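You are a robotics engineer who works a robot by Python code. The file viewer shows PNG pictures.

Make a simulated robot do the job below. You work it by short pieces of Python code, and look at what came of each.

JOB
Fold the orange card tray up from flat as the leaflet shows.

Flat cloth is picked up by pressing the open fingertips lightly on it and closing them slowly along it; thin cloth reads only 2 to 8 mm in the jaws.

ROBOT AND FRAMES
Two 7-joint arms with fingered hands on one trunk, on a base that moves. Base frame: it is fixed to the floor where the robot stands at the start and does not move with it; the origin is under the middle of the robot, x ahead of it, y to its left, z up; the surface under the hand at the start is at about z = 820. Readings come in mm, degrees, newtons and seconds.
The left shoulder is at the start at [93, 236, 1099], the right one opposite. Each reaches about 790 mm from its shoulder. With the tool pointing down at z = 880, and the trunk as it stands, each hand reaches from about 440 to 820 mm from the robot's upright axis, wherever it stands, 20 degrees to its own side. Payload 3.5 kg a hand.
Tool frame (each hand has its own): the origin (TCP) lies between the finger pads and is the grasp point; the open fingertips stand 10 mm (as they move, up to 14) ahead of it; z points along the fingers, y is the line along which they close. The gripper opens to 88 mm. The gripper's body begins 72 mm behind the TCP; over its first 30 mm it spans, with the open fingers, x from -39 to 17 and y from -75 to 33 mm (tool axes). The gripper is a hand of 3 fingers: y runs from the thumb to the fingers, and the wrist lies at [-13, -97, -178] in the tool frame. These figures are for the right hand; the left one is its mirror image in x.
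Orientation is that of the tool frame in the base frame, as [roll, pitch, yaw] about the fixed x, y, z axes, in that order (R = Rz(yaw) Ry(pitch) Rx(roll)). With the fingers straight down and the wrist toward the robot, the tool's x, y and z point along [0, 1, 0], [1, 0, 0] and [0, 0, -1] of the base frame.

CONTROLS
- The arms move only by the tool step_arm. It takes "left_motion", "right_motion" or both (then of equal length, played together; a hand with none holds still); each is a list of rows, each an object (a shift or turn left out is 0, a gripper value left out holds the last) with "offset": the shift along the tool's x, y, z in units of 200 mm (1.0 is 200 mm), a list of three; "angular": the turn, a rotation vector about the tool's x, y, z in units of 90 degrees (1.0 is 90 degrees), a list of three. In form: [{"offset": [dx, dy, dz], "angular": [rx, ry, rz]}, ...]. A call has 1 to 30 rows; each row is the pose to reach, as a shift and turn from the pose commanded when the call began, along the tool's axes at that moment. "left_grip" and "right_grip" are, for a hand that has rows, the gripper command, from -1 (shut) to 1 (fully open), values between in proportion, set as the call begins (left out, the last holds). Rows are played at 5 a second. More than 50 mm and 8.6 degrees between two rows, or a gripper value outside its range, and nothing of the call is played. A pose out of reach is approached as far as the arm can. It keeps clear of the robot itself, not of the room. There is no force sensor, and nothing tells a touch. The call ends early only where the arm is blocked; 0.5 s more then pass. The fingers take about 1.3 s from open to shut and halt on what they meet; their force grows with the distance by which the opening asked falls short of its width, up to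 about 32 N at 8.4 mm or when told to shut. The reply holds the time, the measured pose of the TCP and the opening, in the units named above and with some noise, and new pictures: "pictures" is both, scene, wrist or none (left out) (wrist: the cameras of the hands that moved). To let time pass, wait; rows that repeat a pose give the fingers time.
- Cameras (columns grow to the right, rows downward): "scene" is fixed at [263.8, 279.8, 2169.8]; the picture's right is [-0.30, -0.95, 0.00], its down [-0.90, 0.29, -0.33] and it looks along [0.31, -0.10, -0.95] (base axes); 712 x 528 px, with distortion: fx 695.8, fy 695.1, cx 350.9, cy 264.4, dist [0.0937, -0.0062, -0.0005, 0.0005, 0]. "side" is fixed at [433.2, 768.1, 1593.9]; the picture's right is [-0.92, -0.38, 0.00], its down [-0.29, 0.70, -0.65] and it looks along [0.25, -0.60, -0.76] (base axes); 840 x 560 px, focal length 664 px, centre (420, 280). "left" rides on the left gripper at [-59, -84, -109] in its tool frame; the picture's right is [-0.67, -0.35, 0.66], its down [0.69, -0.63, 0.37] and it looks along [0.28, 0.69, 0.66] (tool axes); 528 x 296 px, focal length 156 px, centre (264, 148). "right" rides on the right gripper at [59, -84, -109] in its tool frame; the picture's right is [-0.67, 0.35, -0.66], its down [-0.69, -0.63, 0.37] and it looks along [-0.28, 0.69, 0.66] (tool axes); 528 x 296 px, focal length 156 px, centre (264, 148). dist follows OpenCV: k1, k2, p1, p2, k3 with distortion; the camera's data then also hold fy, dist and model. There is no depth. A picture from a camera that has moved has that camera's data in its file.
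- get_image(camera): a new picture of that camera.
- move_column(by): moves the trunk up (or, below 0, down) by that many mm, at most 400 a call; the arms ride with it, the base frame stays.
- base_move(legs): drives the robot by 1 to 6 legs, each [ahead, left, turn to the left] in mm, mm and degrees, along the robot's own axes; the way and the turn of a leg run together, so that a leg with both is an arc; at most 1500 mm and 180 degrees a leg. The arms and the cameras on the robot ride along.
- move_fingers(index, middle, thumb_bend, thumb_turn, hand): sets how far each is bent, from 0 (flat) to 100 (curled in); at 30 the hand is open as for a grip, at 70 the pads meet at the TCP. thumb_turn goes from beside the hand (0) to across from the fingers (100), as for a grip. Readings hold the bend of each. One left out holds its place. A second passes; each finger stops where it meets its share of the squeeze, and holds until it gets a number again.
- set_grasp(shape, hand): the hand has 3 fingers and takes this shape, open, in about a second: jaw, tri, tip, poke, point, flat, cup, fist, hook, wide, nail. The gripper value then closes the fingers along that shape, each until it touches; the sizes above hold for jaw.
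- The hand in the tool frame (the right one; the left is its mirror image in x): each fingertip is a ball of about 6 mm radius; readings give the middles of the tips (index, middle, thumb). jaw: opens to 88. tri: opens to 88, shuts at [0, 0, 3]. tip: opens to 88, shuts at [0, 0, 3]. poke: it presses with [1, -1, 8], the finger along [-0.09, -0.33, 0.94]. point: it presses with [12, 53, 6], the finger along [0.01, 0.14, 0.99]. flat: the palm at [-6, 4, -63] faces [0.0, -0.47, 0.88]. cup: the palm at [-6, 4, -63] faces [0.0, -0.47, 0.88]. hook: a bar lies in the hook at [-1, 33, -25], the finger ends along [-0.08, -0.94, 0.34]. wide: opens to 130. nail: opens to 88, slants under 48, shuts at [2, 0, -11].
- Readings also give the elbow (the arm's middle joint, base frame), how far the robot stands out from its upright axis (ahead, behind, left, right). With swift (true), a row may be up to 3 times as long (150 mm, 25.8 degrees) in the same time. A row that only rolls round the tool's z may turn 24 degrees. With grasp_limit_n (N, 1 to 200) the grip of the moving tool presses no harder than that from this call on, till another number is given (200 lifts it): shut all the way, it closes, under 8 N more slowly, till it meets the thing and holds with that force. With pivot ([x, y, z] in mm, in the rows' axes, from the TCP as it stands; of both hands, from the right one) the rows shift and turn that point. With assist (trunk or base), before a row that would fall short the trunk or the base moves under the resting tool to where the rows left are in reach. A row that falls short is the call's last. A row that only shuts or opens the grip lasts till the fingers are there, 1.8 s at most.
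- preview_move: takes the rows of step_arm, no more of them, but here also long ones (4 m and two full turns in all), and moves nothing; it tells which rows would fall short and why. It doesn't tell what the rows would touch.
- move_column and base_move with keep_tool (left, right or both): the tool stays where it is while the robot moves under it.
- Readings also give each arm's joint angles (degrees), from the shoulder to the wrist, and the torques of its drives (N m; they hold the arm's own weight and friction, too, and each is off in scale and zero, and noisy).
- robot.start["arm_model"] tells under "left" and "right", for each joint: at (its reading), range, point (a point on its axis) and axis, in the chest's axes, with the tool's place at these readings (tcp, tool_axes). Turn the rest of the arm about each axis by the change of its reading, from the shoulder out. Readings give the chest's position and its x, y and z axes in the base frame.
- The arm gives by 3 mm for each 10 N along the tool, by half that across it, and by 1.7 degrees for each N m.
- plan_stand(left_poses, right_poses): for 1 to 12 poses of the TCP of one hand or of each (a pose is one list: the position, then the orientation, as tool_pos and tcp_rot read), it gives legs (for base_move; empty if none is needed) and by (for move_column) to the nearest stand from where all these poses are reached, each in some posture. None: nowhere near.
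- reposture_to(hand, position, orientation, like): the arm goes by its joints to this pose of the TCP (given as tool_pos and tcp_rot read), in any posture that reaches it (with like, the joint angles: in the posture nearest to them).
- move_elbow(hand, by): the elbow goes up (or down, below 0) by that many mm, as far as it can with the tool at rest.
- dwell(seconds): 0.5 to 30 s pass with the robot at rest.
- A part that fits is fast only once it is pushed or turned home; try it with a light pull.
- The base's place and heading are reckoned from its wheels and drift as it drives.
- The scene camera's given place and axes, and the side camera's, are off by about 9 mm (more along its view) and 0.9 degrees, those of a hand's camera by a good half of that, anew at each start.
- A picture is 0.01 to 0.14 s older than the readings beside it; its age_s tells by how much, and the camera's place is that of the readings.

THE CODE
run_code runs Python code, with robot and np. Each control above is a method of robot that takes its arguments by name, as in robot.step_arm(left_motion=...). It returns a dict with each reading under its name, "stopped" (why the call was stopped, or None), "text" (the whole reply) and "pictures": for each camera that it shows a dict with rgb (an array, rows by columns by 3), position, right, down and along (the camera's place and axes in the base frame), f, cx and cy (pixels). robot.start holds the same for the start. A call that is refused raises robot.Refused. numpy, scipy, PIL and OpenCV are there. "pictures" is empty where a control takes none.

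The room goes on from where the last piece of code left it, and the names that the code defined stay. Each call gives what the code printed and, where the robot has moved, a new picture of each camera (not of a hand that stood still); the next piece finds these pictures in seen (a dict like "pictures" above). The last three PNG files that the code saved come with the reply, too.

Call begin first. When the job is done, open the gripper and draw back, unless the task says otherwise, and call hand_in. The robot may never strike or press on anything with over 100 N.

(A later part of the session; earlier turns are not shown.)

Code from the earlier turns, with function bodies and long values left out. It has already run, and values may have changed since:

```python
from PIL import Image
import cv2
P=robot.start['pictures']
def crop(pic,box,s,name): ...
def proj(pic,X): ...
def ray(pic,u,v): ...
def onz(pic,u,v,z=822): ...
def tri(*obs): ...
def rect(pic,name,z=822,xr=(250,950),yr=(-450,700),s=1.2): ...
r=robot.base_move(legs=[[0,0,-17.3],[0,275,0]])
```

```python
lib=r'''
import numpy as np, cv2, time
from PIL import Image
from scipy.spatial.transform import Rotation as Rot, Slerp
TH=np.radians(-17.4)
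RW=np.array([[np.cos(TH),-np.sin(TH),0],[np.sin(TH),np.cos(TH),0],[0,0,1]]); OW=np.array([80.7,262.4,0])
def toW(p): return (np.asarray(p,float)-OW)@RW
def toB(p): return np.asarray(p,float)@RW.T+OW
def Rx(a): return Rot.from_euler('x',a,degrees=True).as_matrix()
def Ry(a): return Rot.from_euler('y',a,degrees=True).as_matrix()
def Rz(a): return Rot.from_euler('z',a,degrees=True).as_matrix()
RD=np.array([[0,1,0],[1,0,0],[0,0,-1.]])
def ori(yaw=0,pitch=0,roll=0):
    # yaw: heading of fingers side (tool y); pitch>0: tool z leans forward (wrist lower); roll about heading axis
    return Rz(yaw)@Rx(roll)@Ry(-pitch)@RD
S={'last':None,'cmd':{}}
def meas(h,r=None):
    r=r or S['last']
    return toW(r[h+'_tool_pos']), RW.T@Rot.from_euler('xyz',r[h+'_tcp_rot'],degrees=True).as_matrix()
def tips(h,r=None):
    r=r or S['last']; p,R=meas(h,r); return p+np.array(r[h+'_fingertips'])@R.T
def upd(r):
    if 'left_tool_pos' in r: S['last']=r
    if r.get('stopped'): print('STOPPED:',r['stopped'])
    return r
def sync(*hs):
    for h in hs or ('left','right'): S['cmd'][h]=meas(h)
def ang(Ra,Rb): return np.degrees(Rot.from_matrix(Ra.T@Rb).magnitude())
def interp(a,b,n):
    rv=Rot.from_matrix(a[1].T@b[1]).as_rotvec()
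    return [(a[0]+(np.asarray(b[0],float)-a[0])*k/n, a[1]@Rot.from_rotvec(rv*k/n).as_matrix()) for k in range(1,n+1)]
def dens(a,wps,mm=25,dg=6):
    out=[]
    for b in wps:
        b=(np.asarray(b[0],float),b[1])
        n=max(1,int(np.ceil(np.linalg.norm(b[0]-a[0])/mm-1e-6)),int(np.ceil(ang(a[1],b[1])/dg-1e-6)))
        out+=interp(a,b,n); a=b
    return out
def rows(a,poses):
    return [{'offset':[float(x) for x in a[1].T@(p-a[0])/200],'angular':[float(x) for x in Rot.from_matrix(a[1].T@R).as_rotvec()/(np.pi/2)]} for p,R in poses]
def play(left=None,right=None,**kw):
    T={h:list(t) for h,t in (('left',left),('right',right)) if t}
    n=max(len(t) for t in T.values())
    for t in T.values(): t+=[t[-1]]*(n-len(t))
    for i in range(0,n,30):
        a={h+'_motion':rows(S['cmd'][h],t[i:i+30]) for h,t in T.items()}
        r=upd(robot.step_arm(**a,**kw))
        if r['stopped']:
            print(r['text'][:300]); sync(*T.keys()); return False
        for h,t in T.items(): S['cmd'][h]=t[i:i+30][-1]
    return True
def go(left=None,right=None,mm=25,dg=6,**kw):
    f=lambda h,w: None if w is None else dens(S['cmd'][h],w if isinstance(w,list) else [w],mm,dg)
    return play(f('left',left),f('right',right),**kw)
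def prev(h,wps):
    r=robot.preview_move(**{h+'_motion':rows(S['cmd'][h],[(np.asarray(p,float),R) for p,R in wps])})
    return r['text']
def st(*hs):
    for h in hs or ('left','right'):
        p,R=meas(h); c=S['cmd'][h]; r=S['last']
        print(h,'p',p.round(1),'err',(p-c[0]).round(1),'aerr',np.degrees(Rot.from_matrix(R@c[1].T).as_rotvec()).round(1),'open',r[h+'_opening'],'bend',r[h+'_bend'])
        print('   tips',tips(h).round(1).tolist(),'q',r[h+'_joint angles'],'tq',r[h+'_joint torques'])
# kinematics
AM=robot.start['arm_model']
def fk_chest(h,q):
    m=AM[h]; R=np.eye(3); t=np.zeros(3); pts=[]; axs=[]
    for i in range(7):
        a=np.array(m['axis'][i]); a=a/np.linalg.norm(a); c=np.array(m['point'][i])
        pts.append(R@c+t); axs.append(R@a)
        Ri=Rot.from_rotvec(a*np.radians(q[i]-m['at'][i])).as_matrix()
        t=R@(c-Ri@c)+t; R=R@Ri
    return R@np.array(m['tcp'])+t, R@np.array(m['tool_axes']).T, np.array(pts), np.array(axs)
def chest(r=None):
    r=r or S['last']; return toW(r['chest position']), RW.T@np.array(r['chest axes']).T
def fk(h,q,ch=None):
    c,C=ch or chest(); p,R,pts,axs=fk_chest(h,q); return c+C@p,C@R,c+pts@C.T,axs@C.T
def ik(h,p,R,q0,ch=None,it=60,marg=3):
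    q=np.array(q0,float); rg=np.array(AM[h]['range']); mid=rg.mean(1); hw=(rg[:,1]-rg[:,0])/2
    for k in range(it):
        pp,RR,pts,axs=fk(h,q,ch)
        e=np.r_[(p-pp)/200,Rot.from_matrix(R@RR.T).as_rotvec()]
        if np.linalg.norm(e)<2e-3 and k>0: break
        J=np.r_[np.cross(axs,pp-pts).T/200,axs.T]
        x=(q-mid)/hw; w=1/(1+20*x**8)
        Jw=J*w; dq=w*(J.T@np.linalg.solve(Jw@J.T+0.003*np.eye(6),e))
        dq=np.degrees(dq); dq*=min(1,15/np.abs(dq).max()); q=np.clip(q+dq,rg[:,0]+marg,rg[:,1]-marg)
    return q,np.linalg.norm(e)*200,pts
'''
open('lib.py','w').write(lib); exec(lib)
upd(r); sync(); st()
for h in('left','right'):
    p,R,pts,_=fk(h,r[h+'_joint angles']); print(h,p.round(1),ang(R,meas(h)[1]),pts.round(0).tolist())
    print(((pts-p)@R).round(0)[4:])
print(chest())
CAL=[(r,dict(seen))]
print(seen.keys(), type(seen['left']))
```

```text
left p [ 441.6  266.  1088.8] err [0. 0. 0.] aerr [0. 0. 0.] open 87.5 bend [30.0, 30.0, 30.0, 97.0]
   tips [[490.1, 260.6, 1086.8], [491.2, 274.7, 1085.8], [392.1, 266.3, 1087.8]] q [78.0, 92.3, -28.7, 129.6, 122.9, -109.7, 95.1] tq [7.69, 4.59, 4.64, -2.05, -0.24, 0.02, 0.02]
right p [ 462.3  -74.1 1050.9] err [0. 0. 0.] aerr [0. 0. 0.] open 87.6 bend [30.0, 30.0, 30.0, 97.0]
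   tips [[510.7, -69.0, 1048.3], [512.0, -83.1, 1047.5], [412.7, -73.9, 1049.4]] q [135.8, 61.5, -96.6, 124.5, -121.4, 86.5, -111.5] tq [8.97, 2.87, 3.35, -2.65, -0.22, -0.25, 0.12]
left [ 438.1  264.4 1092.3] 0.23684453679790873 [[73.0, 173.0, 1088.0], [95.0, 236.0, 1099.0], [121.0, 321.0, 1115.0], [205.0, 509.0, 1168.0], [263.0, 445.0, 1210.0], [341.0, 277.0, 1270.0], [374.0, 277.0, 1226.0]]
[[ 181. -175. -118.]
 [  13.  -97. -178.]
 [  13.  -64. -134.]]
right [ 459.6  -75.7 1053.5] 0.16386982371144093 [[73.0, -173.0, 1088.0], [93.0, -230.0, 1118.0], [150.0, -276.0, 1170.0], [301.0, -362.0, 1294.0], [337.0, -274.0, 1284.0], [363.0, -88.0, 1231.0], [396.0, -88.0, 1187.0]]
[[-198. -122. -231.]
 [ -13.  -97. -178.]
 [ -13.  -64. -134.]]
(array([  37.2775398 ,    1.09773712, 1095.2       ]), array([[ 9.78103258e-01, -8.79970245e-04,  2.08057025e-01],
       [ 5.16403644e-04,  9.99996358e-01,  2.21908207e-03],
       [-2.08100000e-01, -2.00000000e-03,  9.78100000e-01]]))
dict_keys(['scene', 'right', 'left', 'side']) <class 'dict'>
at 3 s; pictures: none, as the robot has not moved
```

```python
def snap(cams=('scene','side','left','right')):
    out={}
    for c in cams:
        rr=robot.get_image(camera=c); out[c]=rr['pictures'][c]
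    upd(rr)
    return out
def W(pic):
    q=dict(pic); q['position']=toW(pic['position'])
    for k in('right','down','along'): q[k]=np.asarray(pic[k])@RW
    return q
poses=[((np.array([620,330,930]),ori(-20,0)),(np.array([620,-120,930]),ori(30,0))),
       ((np.array([470,200,900]),ori(-50,0)),(np.array([470,-250,900]),ori(10,10))),
       ((np.array([700,130,900]),ori(-30,25)),(np.array([700,-250,900]),ori(0,25))),
       ((np.array([560,450,900]),ori(0,10)),(np.array([600,50,900]),ori(50,15)))]
for L,Rr in poses:
    ok=go(L,Rr,mm=35,dg=7); robot.dwell(seconds=0.5)
    pics=snap(); CAL.append((S['last'],pics)); st()
    if not ok: break
def grid(ims,name,cols=2):
    h=max(i.shape[0] for i in ims);w=max(i.shape[1] for i in ims);rws=(len(ims)+cols-1)//cols
    G=np.zeros((h*rws,w*cols,3),np.uint8)
    for k,i in enumerate(ims): G[k//cols*h:k//cols*h+i.shape[0],k%cols*w:k%cols*w+i.shape[1]]=i
    Image.fromarray(G).save(name)
grid([c[1]['scene']['rgb'] for c in CAL[1:]],'a.png')
grid([c[1]['side']['rgb'] for c in CAL[1:]],'b.png')
grid([c[1][h]['rgb'] for c in CAL[1:] for h in('left','right')],'c.png')
```

```text
left p [620.4 327.2 931.2] err [ 0.4 -2.8  1.2] aerr [ 0.1 -0.  -0. ] open 87.7 bend [30.0, 30.0, 30.0, 97.0]
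   tips [[664.2, 305.6, 929.3], [670.0, 318.4, 928.3], [574.0, 344.4, 930.1]] q [57.5, 66.2, -25.6, 89.7, 95.6, -84.2, 31.8] tq [11.68, 9.03, 5.83, 1.7, 0.04, 0.33, 0.03]
right p [ 619.1 -121.5  931. ] err [-0.9 -1.5  1. ] aerr [-0.  -0.1  0. ] open 87.6 bend [30.0, 30.0, 30.0, 97.0]
   tips [[658.4, -92.9, 928.6], [666.6, -104.5, 927.8], [576.0, -146.2, 929.3]] q [109.4, 59.8, -97.6, 94.2, -108.0, 47.4, -157.5] tq [12.62, 6.12, 4.24, -1.31, -0.03, -0.27, 0.05]
left p [471.2 199.5 903.7] err [ 1.2 -0.5  3.7] aerr [0.4 0.1 0.3] open 87.7 bend [30.0, 30.0, 30.0, 97.0]
   tips [[498.4, 159.1, 901.4], [509.9, 167.4, 900.5], [439.4, 237.5, 902.9]] q [45.5, 68.7, -24.4, 123.4, 100.6, -81.7, 29.1] tq [9.0, 7.94, 5.8, 1.14, 0.11, 0.35, -0.01]
right p [ 468.1 -252.1  897.7] err [-1.9 -2.1 -2.3] aerr [0.1 0.2 0.1] open 87.8 bend [30.0, 30.0, 30.0, 97.0]
   tips [[514.6, -238.6, 903.5], [518.4, -252.2, 902.9], [420.2, -260.4, 887.7]] q [96.9, 95.6, -99.6, 140.0, -161.4, 56.2, -110.8] tq [6.64, 3.56, 3.63, -0.42, -0.15, -0.13, 0.08]
left p [635.  152.4 902. ] err [-65.   22.4   2. ] aerr [ 4.9  5.5 -5.5] open 87.7 bend [30.0, 30.0, 30.0, 97.0]
   tips [[669.7, 120.5, 914.8], [679.1, 131.2, 914.5], [597.3, 180.1, 885.9]] q [53.6, 45.8, -25.7, 97.6, 72.8, -67.1, 24.5] tq [12.17, 6.46, 5.45, 2.97, 0.06, 0.47, -0.01]
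right p [ 602.3 -252.4  899.6] err [-97.7  -2.4  -0.4] aerr [-0.5  6.7  4.3] open 87.8 bend [30.0, 30.0, 30.0, 97.0]
   tips [[648.6, -243.8, 912.4], [651.1, -257.7, 912.1], [555.9, -255.8, 882.5]] q [75.6, 78.4, -71.2, 115.3, -164.2, 59.1, -119.2] tq [10.0, 8.4, 4.07, -1.01, -0.28, -0.15, 0.16]
left p [527.  477.6 939.8] err [-33.   27.6  39.8] aerr [ 4.6  5.3 -5.8] open 87.7 bend [30.0, 30.0, 30.0, 97.0]
   tips [[574.6, 467.1, 941.3], [577.3, 481.0, 941.5], [478.1, 483.5, 934.9]] q [17.1, 84.7, 4.8, 101.0, 94.5, -70.3, 29.5] tq [6.13, 12.23, 6.39, 0.73, 0.01, 0.33, -0.01]
right p [479.7  40.3 912.6] err [-120.3   -9.7   12.6] aerr [-0.4  6.9  4.4] open 87.8 bend [30.0, 30.0, 30.0, 97.0]
   tips [[504.2, 81.9, 919.3], [516.3, 74.9, 917.5], [450.4, 1.6, 902.1]] q [91.4, 49.4, -76.6, 115.1, -134.7, 50.2, -146.2] tq [11.81, 6.13, 4.83, -0.23, -0.09, -0.35, 0.09]
at 15 s; pictures: scene, right, left, side, a.png, b.png, c.png
```

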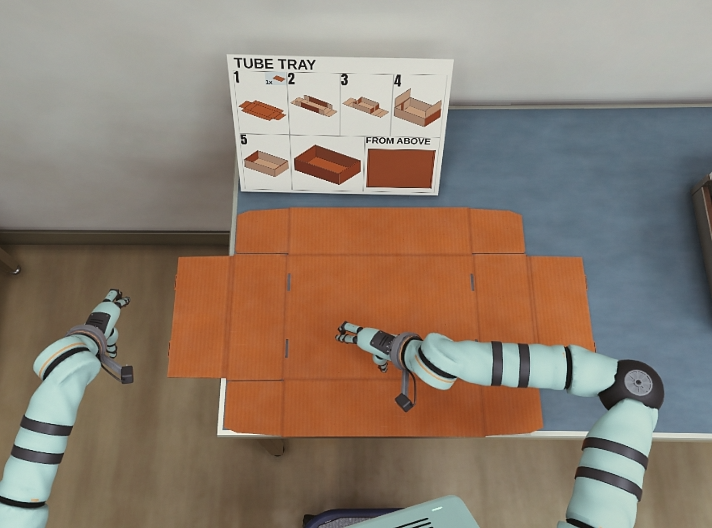

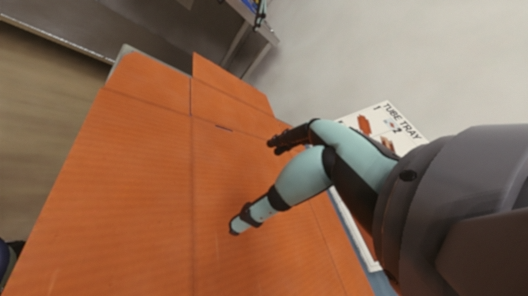

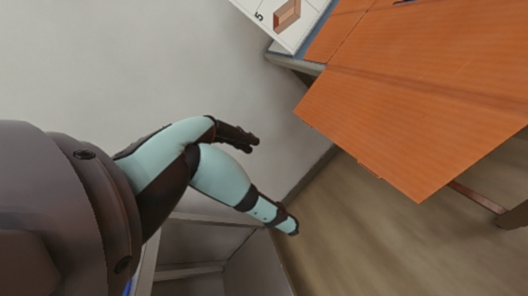

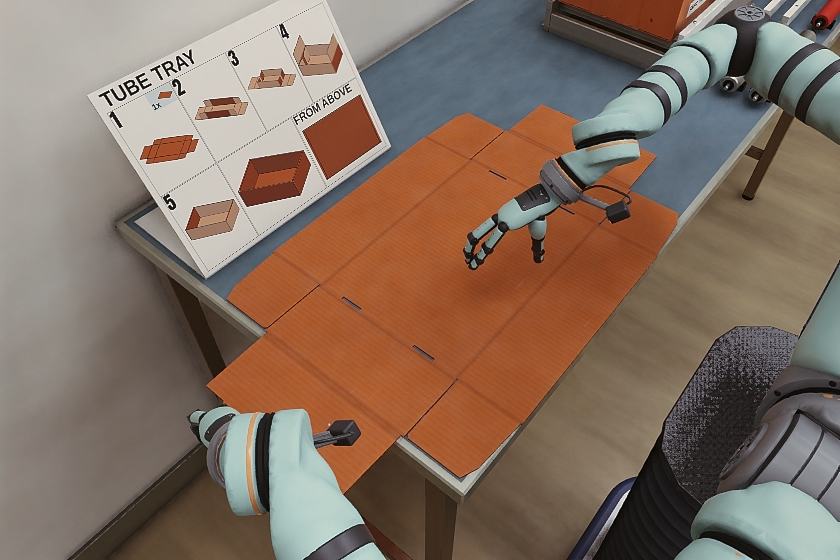

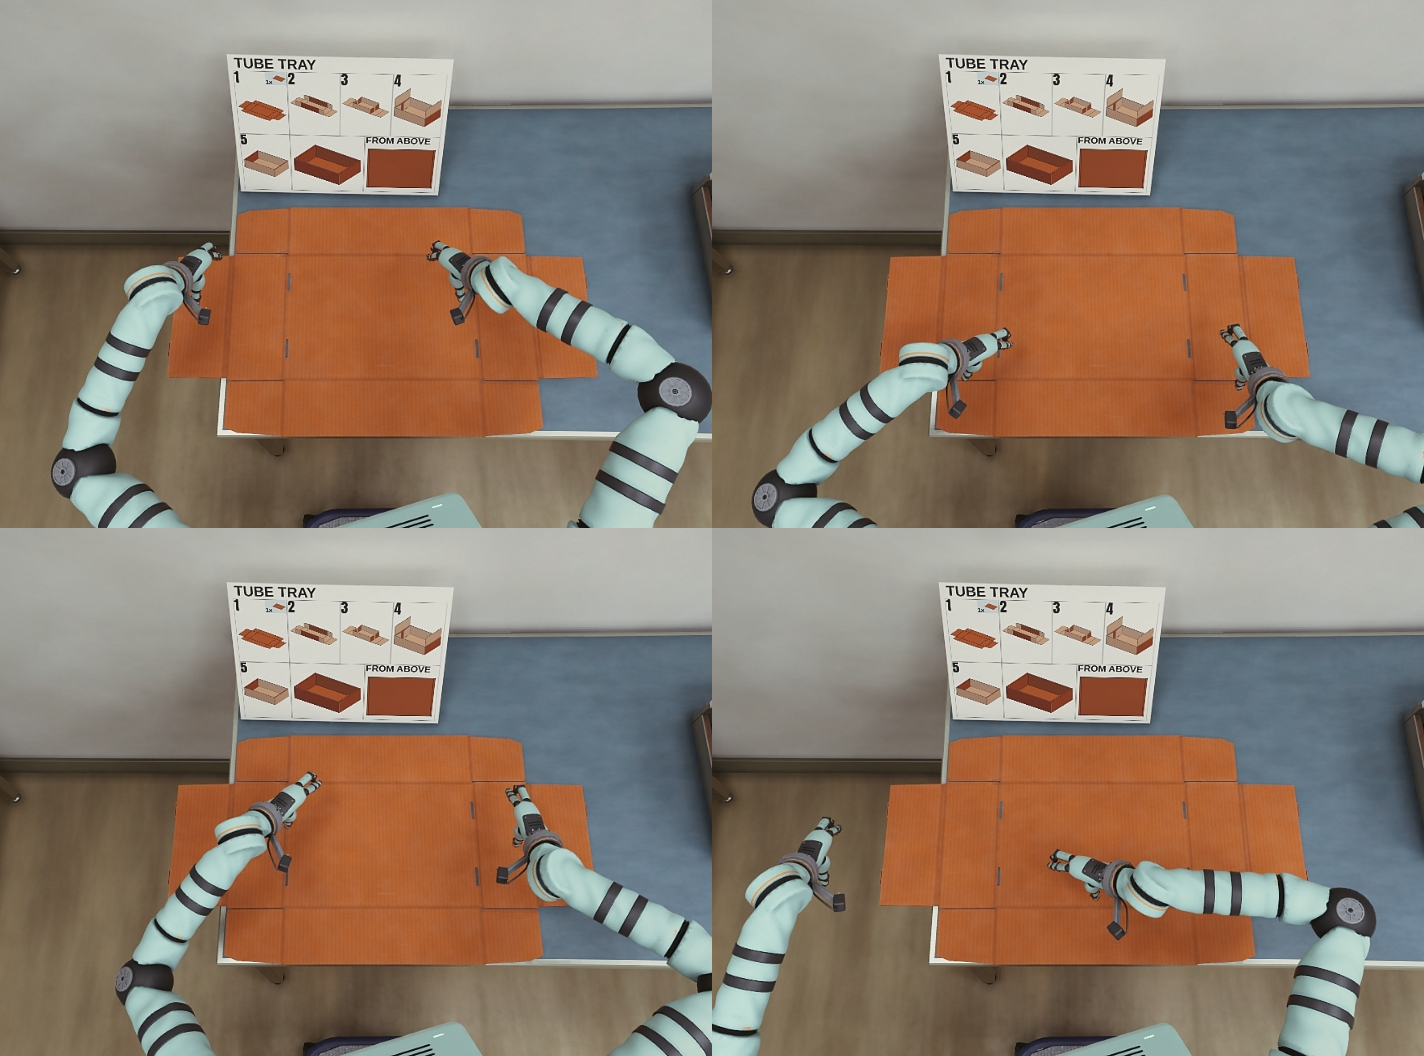

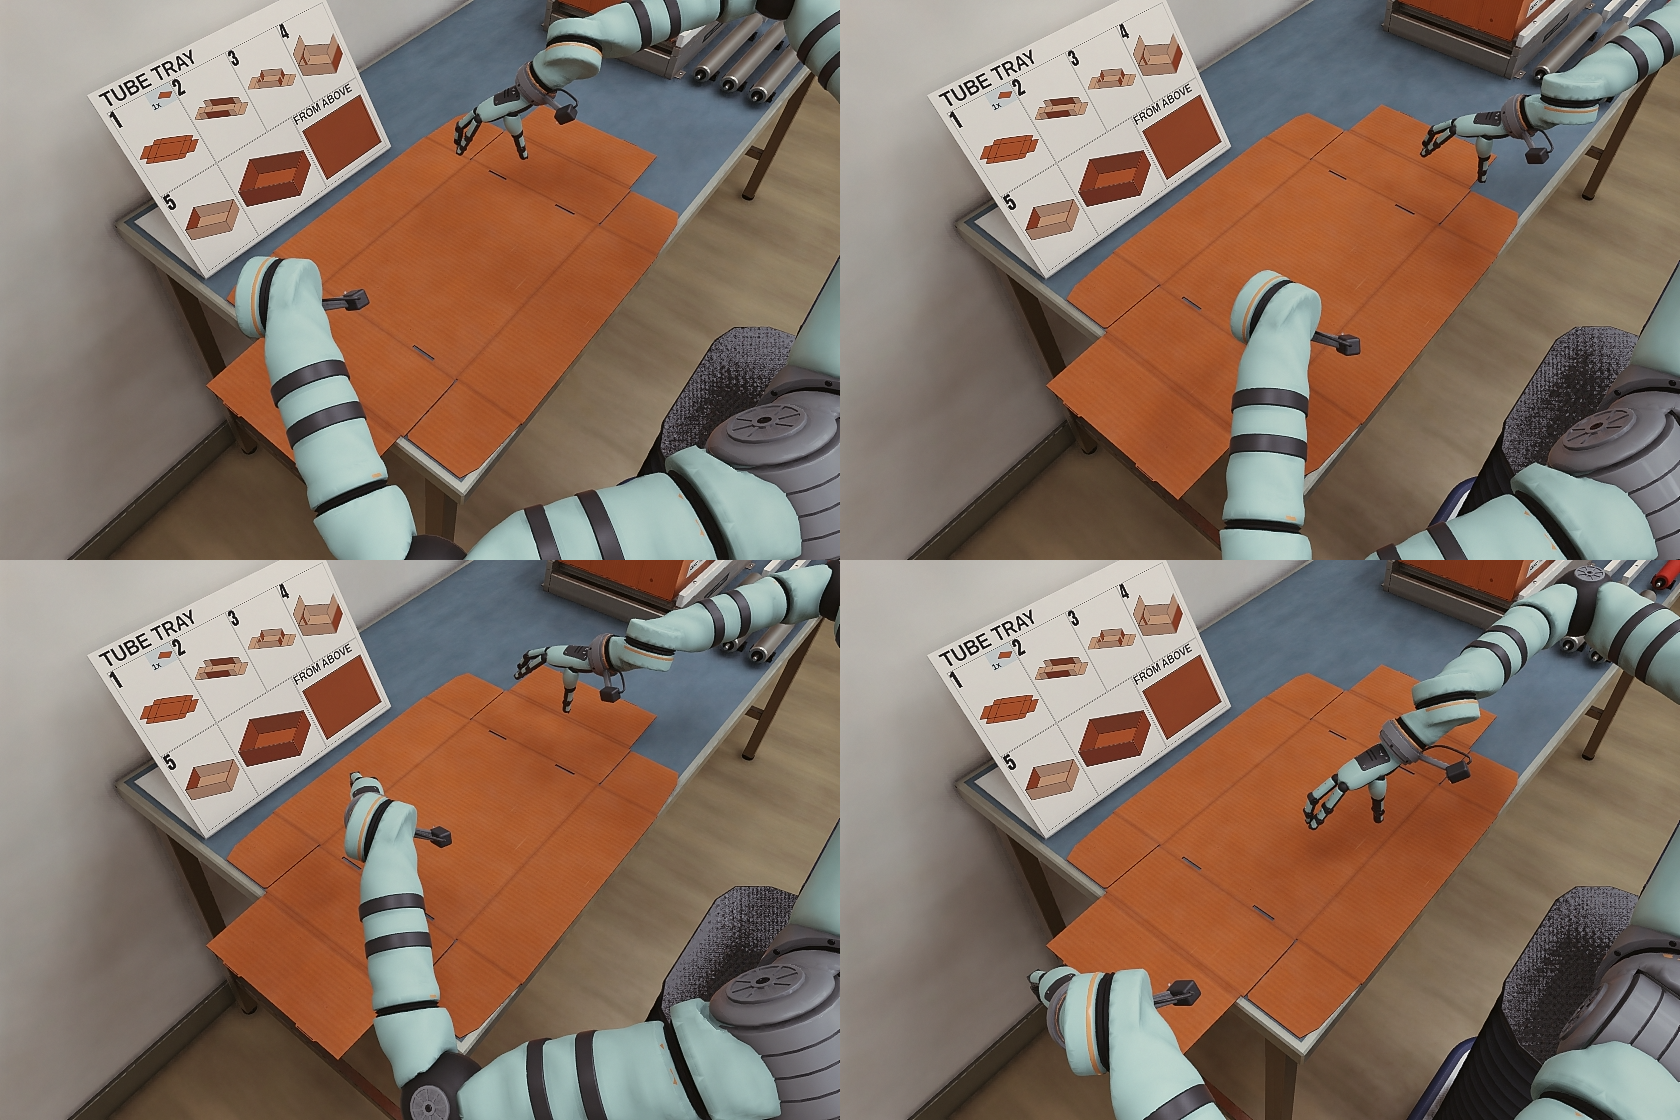

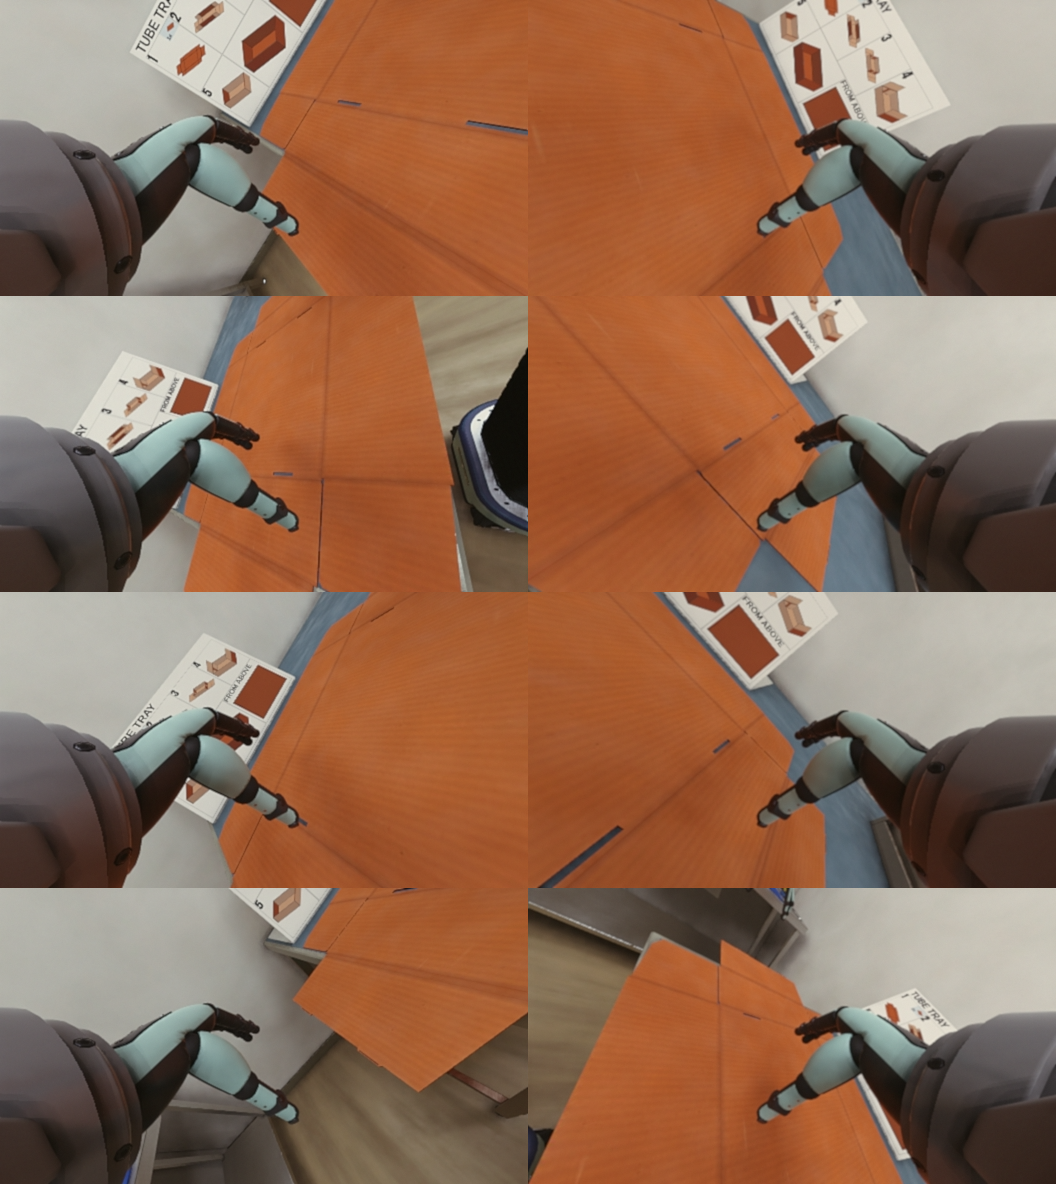

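```python
lib2=r'''
KNOWN=('time_s','left_','right_','trunk travel','robot x','stands out','chest ')
def extra(r): return [l for l in r['text'].split('\n') if l.strip() and not l.startswith(KNOWN)]
def play(left=None,right=None,tol=9,**kw):
    T={h:list(t) for h,t in (('left',left),('right',right)) if t}
    n=max(len(t) for t in T.values())
    for t in T.values(): t+=[t[-1]]*(n-len(t))
    for i in range(0,n,30):
        a={h+'_motion':rows(S['cmd'][h],t[i:i+30]) for h,t in T.items()}
        r=upd(robot.step_arm(**a,**kw)); S['r']=r
        ex=extra(r)
        if ex: print('TEXT:',ex)
        bad=bool(r['stopped'])
        for h,t in T.items():
            c=t[i:i+30][-1]; m=meas(h)
            if np.linalg.norm(m[0]-c[0])>tol or ang(m[1],c[1])>4: bad=True; print('OFF',h,(m[0]-c[0]).round(1),round(ang(m[1],c[1]),1))
        if bad: sync(*T.keys()); return False
        for h,t in T.items(): S['cmd'][h]=t[i:i+30][-1]
    return True
'''
exec(lib2); sync()
def up(im,s): return cv2.resize(im,None,fx=s,fy=s,interpolation=cv2.INTER_CUBIC)
grid([up(CAL[i][1]['left']['rgb'][:,200:],2.5) for i in (0,1,2,4)],'a.png')
grid([up(CAL[i][1]['right']['rgb'][:,:328],2.5) for i in (0,2,3,4)],'b.png')
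# fingertip crops
ims=[];FT=[]
for i in range(5):
    r_,pc=CAL[i]
    t=tips('right',r_); pic=W(pc['side']); uv=proj(pic,t); c=uv.mean(0).astype(int)
    x0,y0=c[0]-70,c[1]-65
    im=up(pc['side']['rgb'][y0:y0+100,x0:x0+130],4).copy()
    for q in uv: cv2.circle(im,tuple(((q-[x0,y0])*4).astype(int).tolist()),3,(0,255,0),1)
    ims.append(im); FT.append((x0,y0))
grid(ims,'c.png',3); print(FT)
```

```text
[(np.int64(502), np.int64(79)), (np.int64(416), np.int64(88)), (np.int64(539), np.int64(100)), (np.int64(470), np.int64(64)), (np.int64(428), np.int64(200))]
at 15 s; pictures: a.png, b.png, c.png
```

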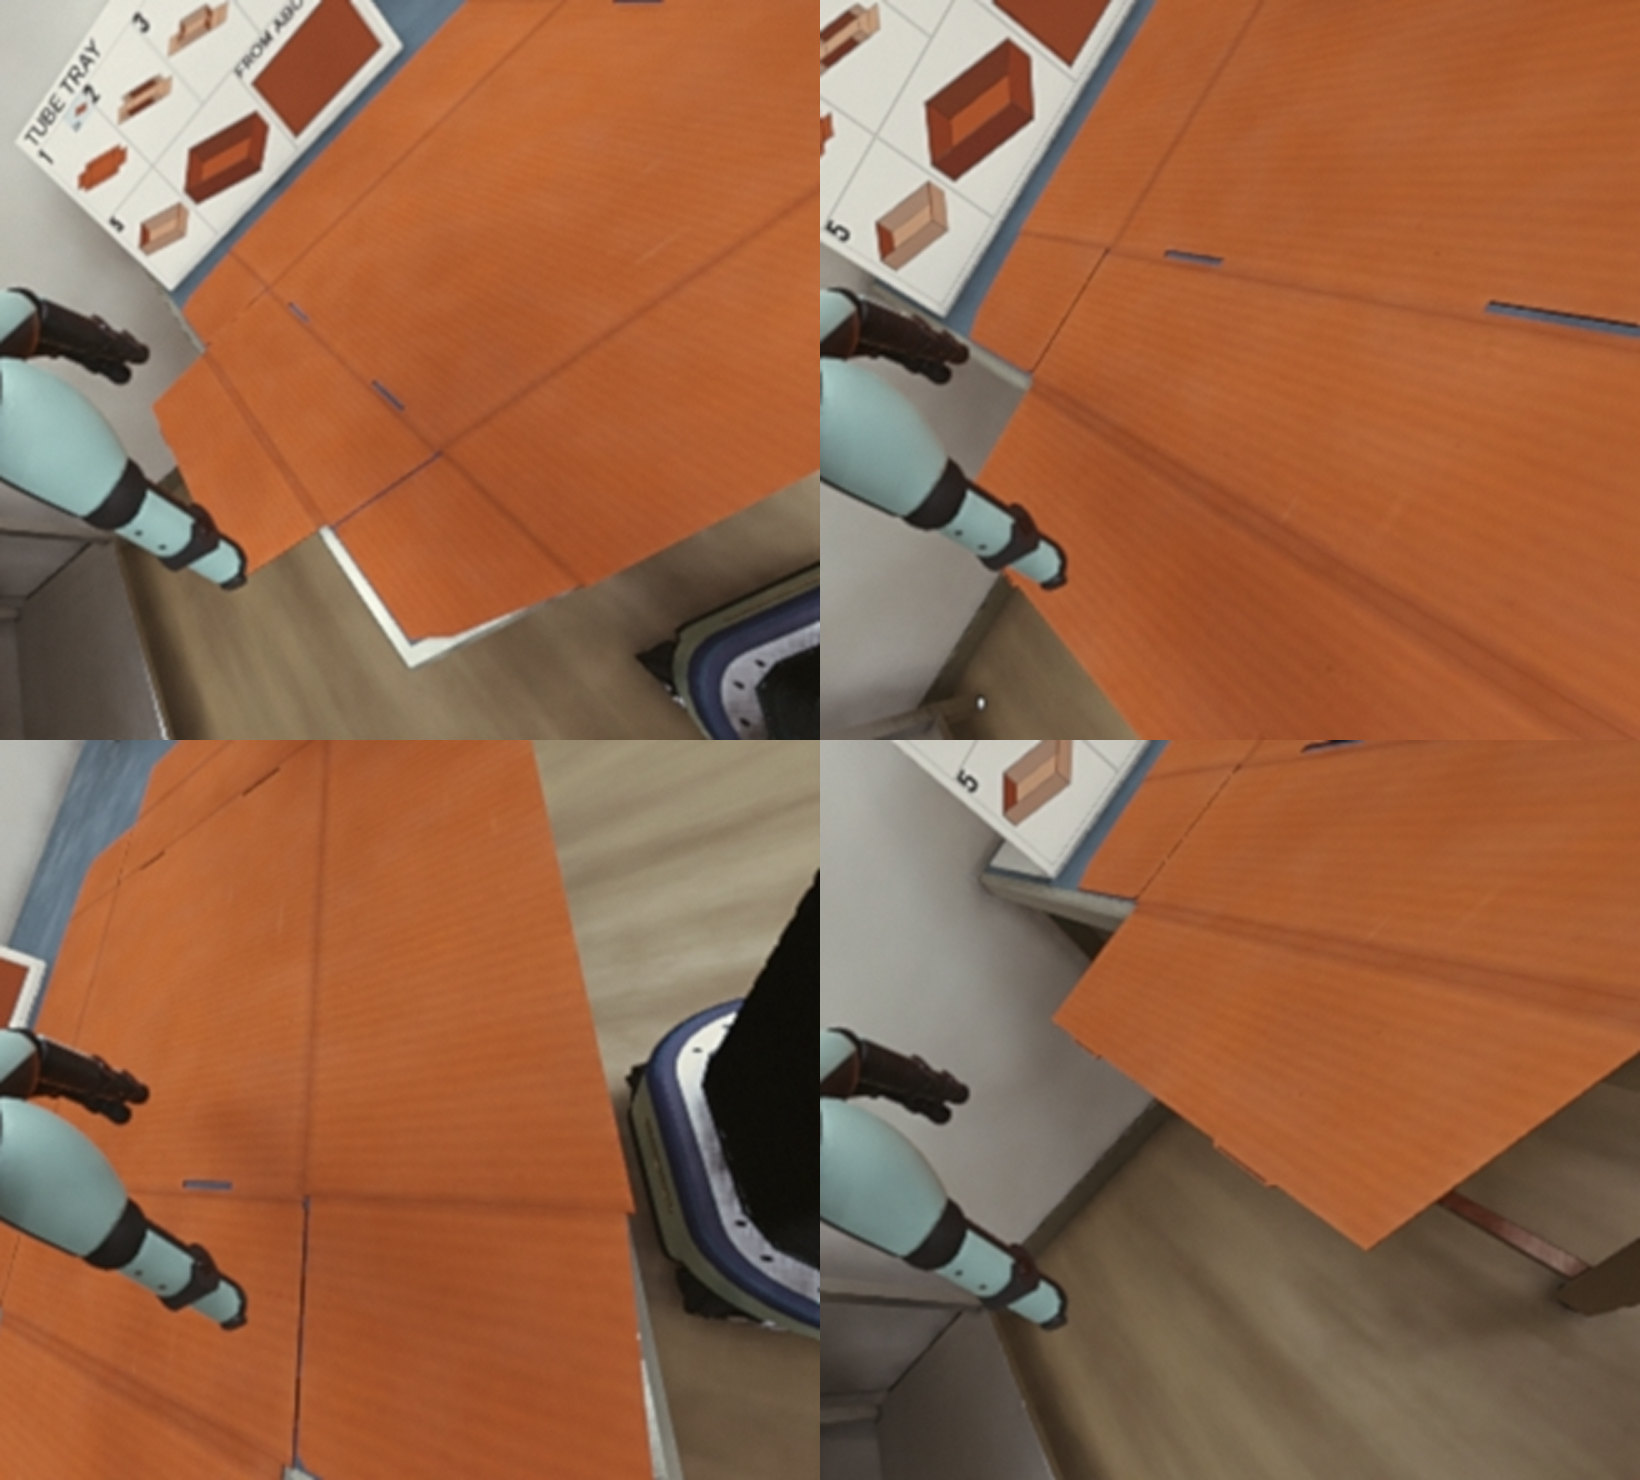

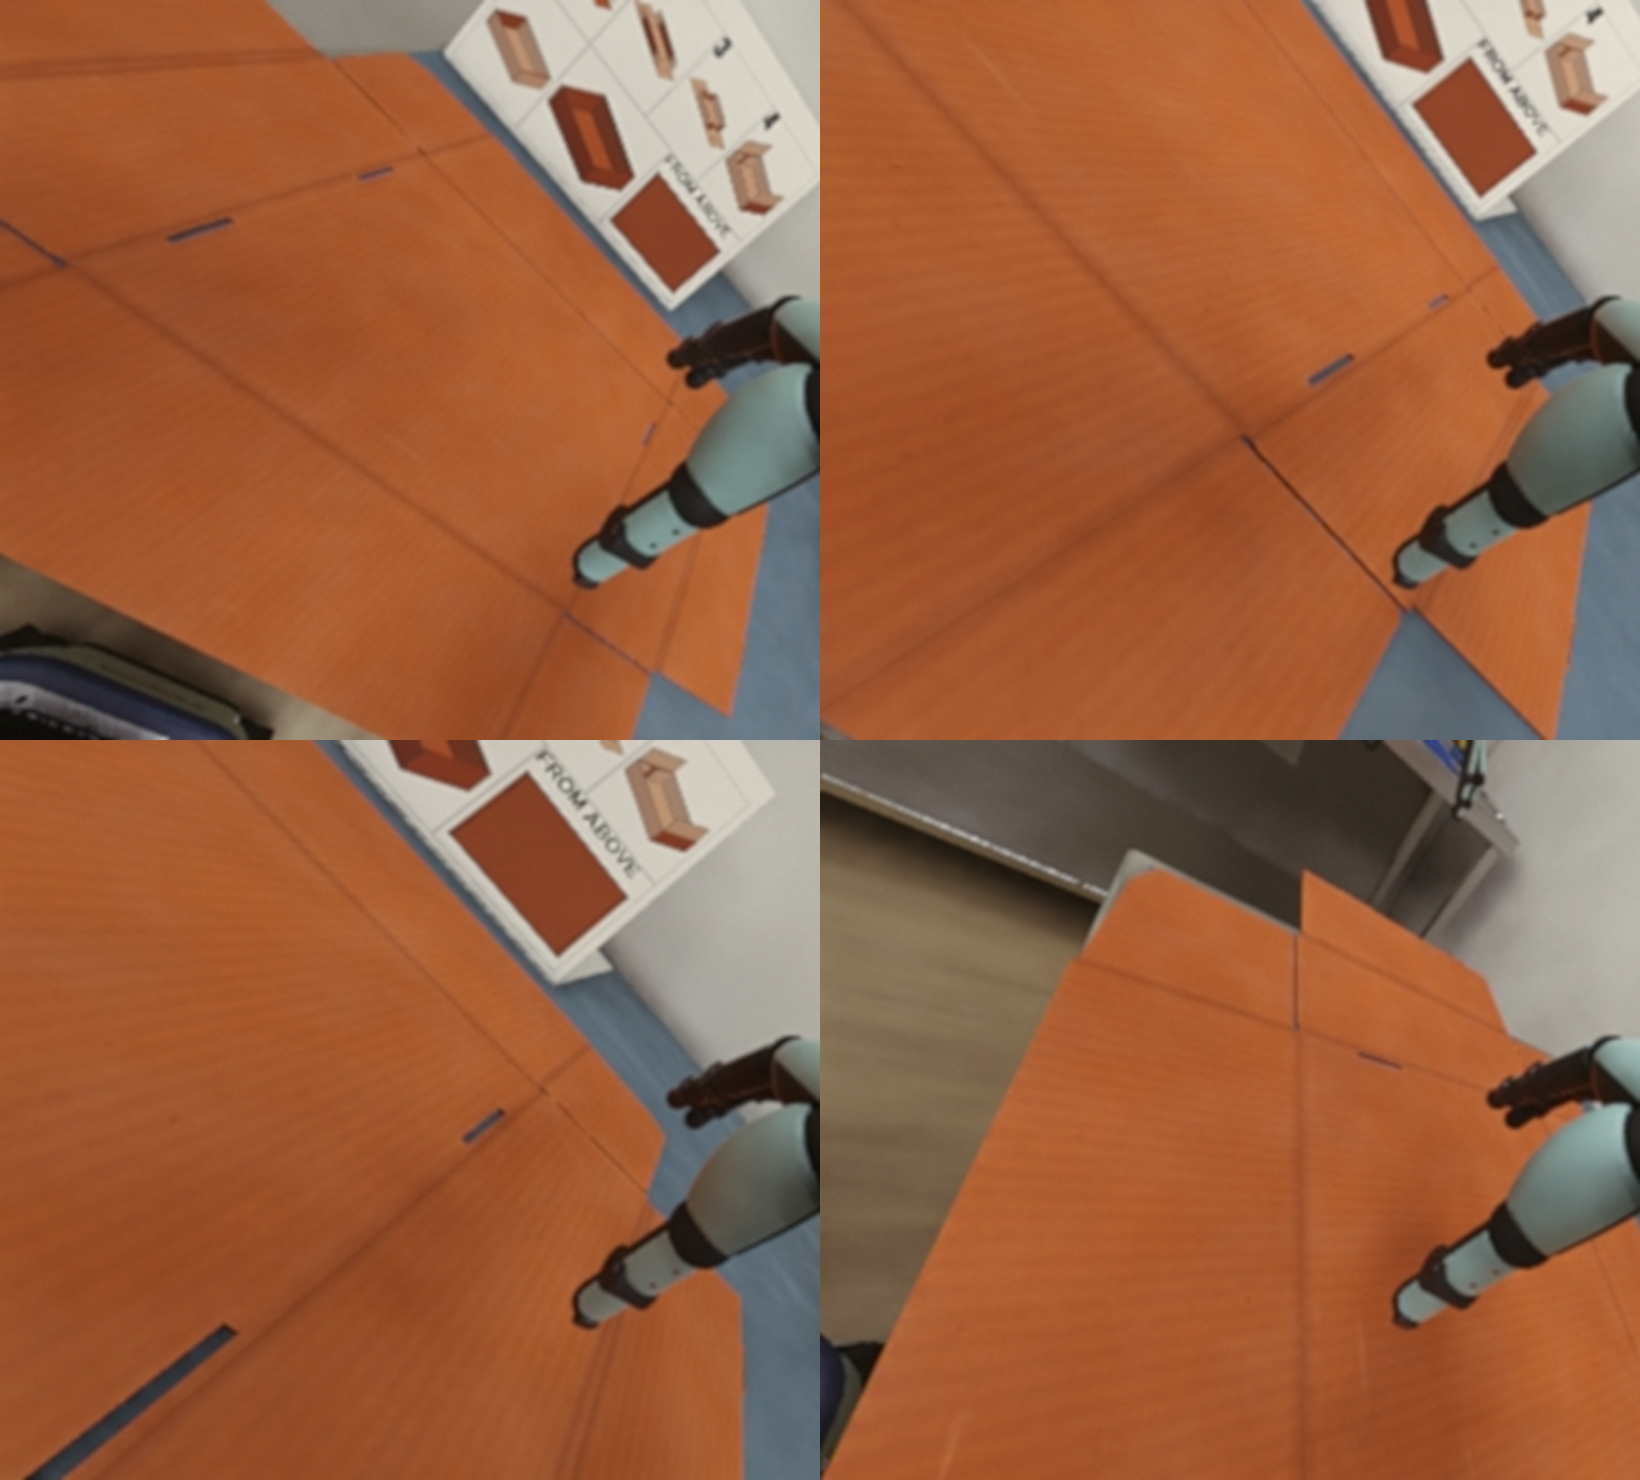

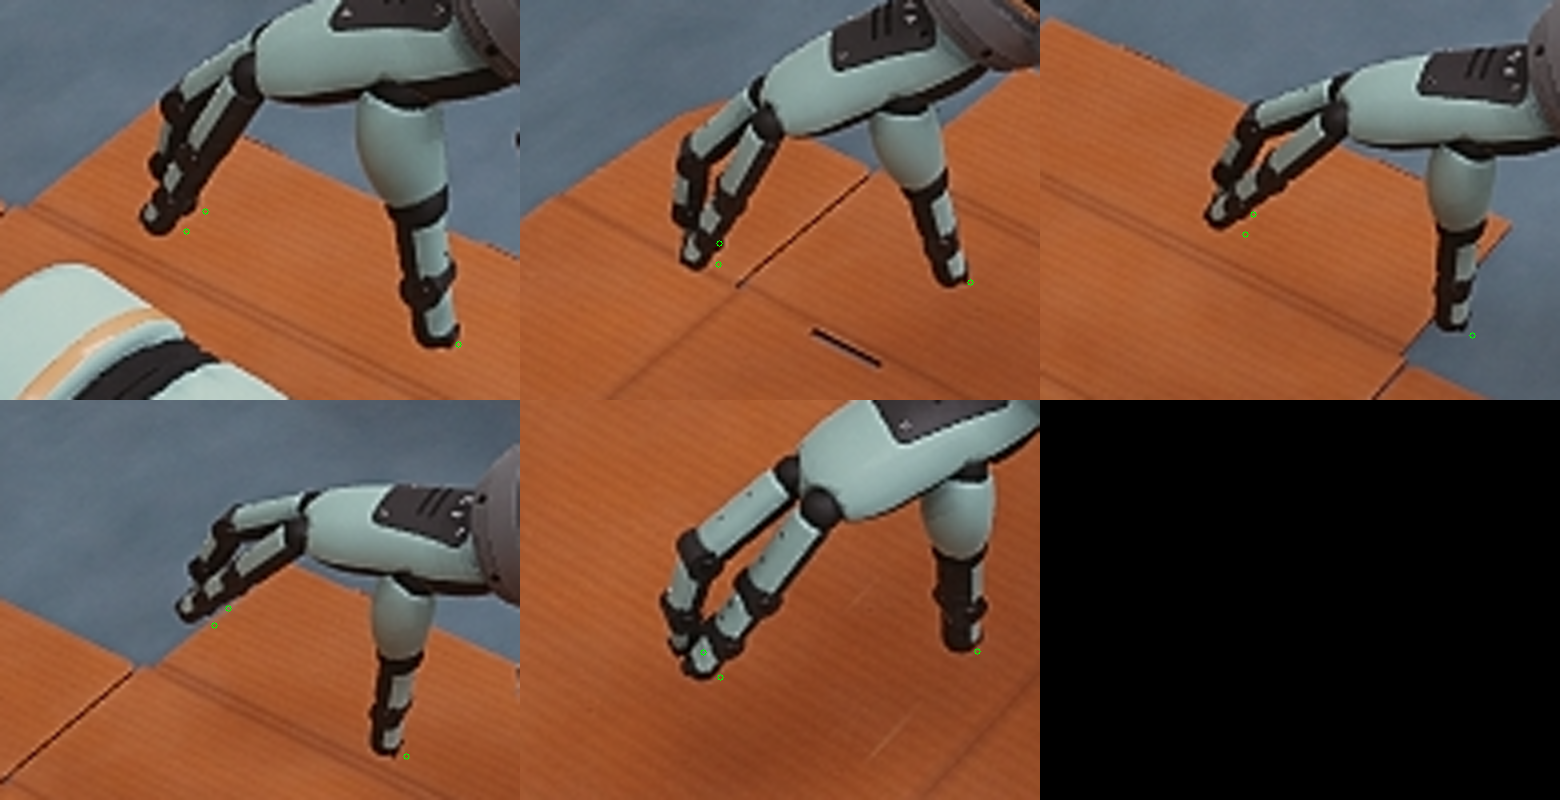

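```python
from scipy.optimize import least_squares
OBS=[]
def add(cam,i,off,s,d,cell=(0,0)):
    for k,(x,y) in d.items(): OBS.append((cam,i,k,np.array([(x-cell[0])/s+off[0]-0.5,(y-cell[1])/s+off[1]-0.5])))
add('scene',0,(160,195),5,dict(sLF=(645,436),sLN=(633,767),fLF=(92,312),fLN=(38,910),cLF=(640,294),cLN=(618,927),wLF=(650,64),wLN=(612,1207),tab=(286,1205)))
add('scene',0,(400,195),5,dict(sRF=(362,437),sRN=(384,768),fRF=(910,312),cRF=(361,293),cRN=(412,928),wRF=(348,64),wRN=(430,1208)))
add('side',0,(190,240),4,dict(sLF=(647,254),sLN=(934,451),fLF=(65,581),fLN=(593,1038),cLF=(520,179),cLN=(1068,556),wLF=(333,47),wLN=(1330,735)))
add('side',0,(400,0),4,dict(sRF=(391,699),fRF=(569,417),cRF=(280,639),cRN=(797,898),wRF=(103,547)))
add('left',0,(200,0),2.5,dict(sLF=(298,311),sLN=(388,395),cLN=(441,453),wLN=(584,586),fLF=(152,407),cLF=(268,288),tab=(412,667)))
add('left',1,(200,0),2.5,dict(sLF=(1193,257),cLF=(1108,250),wLF=(1022,232)),(820,0))
add('left',2,(200,0),2.5,dict(sLN=(207,1185),cLN=(306,1196),wLN=(635,1213),sRN=(261,782),sRF=(153,860)),(0,740))
add('left',4,(200,0),2.5,dict(fLF=(1052,1019),fLN=(1367,1250),cLF=(1241,766)),(820,740))
add('right',0,(0,0),2.5,dict(sLF=(375,174),sLN=(200,230),cLN=(66,264),cLF=(422,151),sRF=(650,433),cRN=(566,613),fRN=(729,717),wLF=(491,135)))
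add('right',2,(0,0),2.5,dict(sRN=(1331,370),sRF=(1438,301),cRN=(1244,436),wRF=(1499,267)),(820,0))
add('right',3,(0,0),2.5,dict(sRF=(484,1127),cRF=(543,1089),wRF=(590,1045),fRF=(741,1296)),(0,740))
add('right',4,(0,0),2.5,dict(sLN=(1380,1061),cLN=(1297,1029),fLN=(1304,869),fLF=(1484,977),wLN=(1071,960)),(820,740))
ft=[((157,219),(436,333)),((695,256),(951,272)),((1219,215),(1452,318)),((190,609),(386,742)),((702,663),(961,636))]
KP={}
for i,(a,b) in enumerate(ft):
    t=tips('right',CAL[i][0]); KP[f'i{i}']=t[0]; KP[f't{i}']=t[2]
    add('side',i,FT[i],4,{f'i{i}':a,f't{i}':b},(i%3*520,i//3*400))
def corr(pic,d):
    q=W(pic); C=np.array([q['right'],q['down'],q['along']]).T
    U,_,Vt=np.linalg.svd(C); C=U@Vt
    q['position']=q['position']+C@d[:3]; C=C@Rot.from_rotvec(np.radians(d[3:6])).as_matrix()
    q['right'],q['down'],q['along']=C.T; return q
names=sorted({o[2] for o in OBS}-set(KP)); cams=['scene','side','left','right']
x0=[0]*24+[822,822]
for n in names:
    o=[o for o in OBS if o[2]==n][-1]; x0+=list(onz(W(CAL[o[1]][1][o[0]]),*o[3])[:2])
def unpack(x):
    D={c:x[6*k:6*k+6] for k,c in enumerate(cams)}
    X={n:np.r_[x[26+2*k:28+2*k],x[25] if n in('fLF','fLN') else x[24]-(3 if n=='tab' else 0)] for k,n in enumerate(names)}; X.update(KP); return D,X
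def res(x):
    D,X=unpack(x); e=[]
    for c,i,n,uv in OBS: e+=list((proj(corr(CAL[i][1][c],D[c]),X[n])-uv)/0.6)
    for c in cams:
        s=1 if c in('scene','side') else .55
        e+=list(D[c][:3]/(np.array([7,7,12])*s))+list(D[c][3:]/(0.8*s))
    return np.array(e)
sol=least_squares(res,np.array(x0,float),loss='soft_l1'); DC,X=unpack(sol.x)
print({k:v.round(2) for k,v in DC.items()})
for n in names: print(n,X[n].round(1))
e=res(sol.x)[:2*len(OBS)].reshape(-1,2)*.6; print('rms',np.sqrt((e**2).mean()))
for o,ee in zip(OBS,e):
    if np.abs(ee).max()>1: print(o[:3],ee.round(1))
def cam(pics,c): return corr(pics[c],DC[c])
```

```text
{'scene': array([ 1.8 , -4.33,  6.62,  1.82,  0.49,  0.36]), 'side': array([-0.28, -0.29, -6.62, -0.28,  0.33,  0.72]), 'left': array([ 2.43, -0.18, -4.84, -0.71, -0.12,  0.04]), 'right': array([ 0.48,  0.81, -9.45, -0.14,  0.42,  0.53])}
cLF [711.7 187.2 821.5]
cLN [448.5 189.  821.5]
cRF [ 708.4 -196.2  821.5]
cRN [ 444.1 -194.7  821.5]
fLF [706.1 410.3 822.3]
fLN [458.4 412.9 822.3]
fRF [ 697.3 -419.6  821.5]
fRN [ 447.9 -415.5  821.5]
sLF [649.2 183.  821.5]
sLN [510.5 184.4 821.5]
sRF [ 644.8 -191.8  821.5]
sRN [ 506.5 -190.3  821.5]
tab [346.  310.8 818.5]
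wLF [817.4 184.1 821.5]
wLN [342.1 189.5 821.5]
wRF [ 812.5 -197.1  821.5]
wRN [ 338.4 -192.8  821.5]
rms 0.37466842132511635
('side', 0, 'i0') [1.5 0. ]
('side', 0, 't0') [-0.6 -1.1]
('side', 3, 'i3') [0.5 1.1]
at 15 s; pictures: none, as the robot has not moved
```

```python
def rectW(pic,z=822,ur=(300,900),vr=(-480,480),s=1.6,step=50,name=None,c0=(0,0),yaw=0):
    us=np.arange(ur[1],ur[0],-1/s); vs=np.arange(vr[1],vr[0],-1/s)
    U,V=np.meshgrid(us,vs,indexing='ij')
    Xw=np.stack([U,V,np.full_like(U,z)],-1)@Rz(yaw).T+[c0[0],c0[1],0]
    uv=proj(pic,Xw).astype(np.float32)
    im=cv2.remap(pic['rgb'],uv[...,0],uv[...,1],cv2.INTER_CUBIC)
    for x in range(int(np.ceil(ur[0]/step))*step,int(ur[1]),step):
        r_=int(round((ur[1]-x)*s)); cv2.putText(im,str(x),(2,r_+4),0,0.4,(255,255,0),1)
        for y in range(int(np.ceil(vr[0]/step))*step,int(vr[1]),step):
            cv2.drawMarker(im,(int(round((vr[1]-y)*s)),r_),(255,255,0),cv2.MARKER_CROSS,5,1)
    for y in range(int(np.ceil(vr[0]/step))*step,int(vr[1]),step):
        cv2.putText(im,str(y),(int((vr[1]-y)*s)-12,12),0,0.4,(255,255,0),1)
    if name: Image.fromarray(im).save(name)
    return im
_=rectW(cam(P,'side'),ur=(-280,300),vr=(100,450),s=3,c0=(578,-3.5),yaw=-0.63,name='a.png')
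_=rectW(cam(CAL[4][1],'scene'),ur=(-300,540),vr=(-700,500),s=1.3,c0=(578,-3.5),yaw=-0.63,name='b.png',step=100,z=820)
sc=cam(P,'scene');sd=cam(P,'side')
for nm,a,b in [('leaf BL',(241,191),(205.5,278)),('leaf BR',(437.5,195),(391,146)),('leaf TL',(226.5,54),(87,95))]:
    print(nm,tri((sc,*a),(sd,*b)))
```

```text
leaf BL (array([856.13198466, 288.06754424, 822.73014299]), [array([-0., -0.]), array([0., 0.])])
leaf BR (array([ 841.86154366, -132.43232523,  823.34175569]), [array([0. , 0.1]), array([-0.1, -0.1])])
leaf TL (array([1005.62514267,  282.78918742, 1084.02191353]), [array([0., 0.]), array([-0., -0.])])
at 15 s; pictures: a.png, b.png
```

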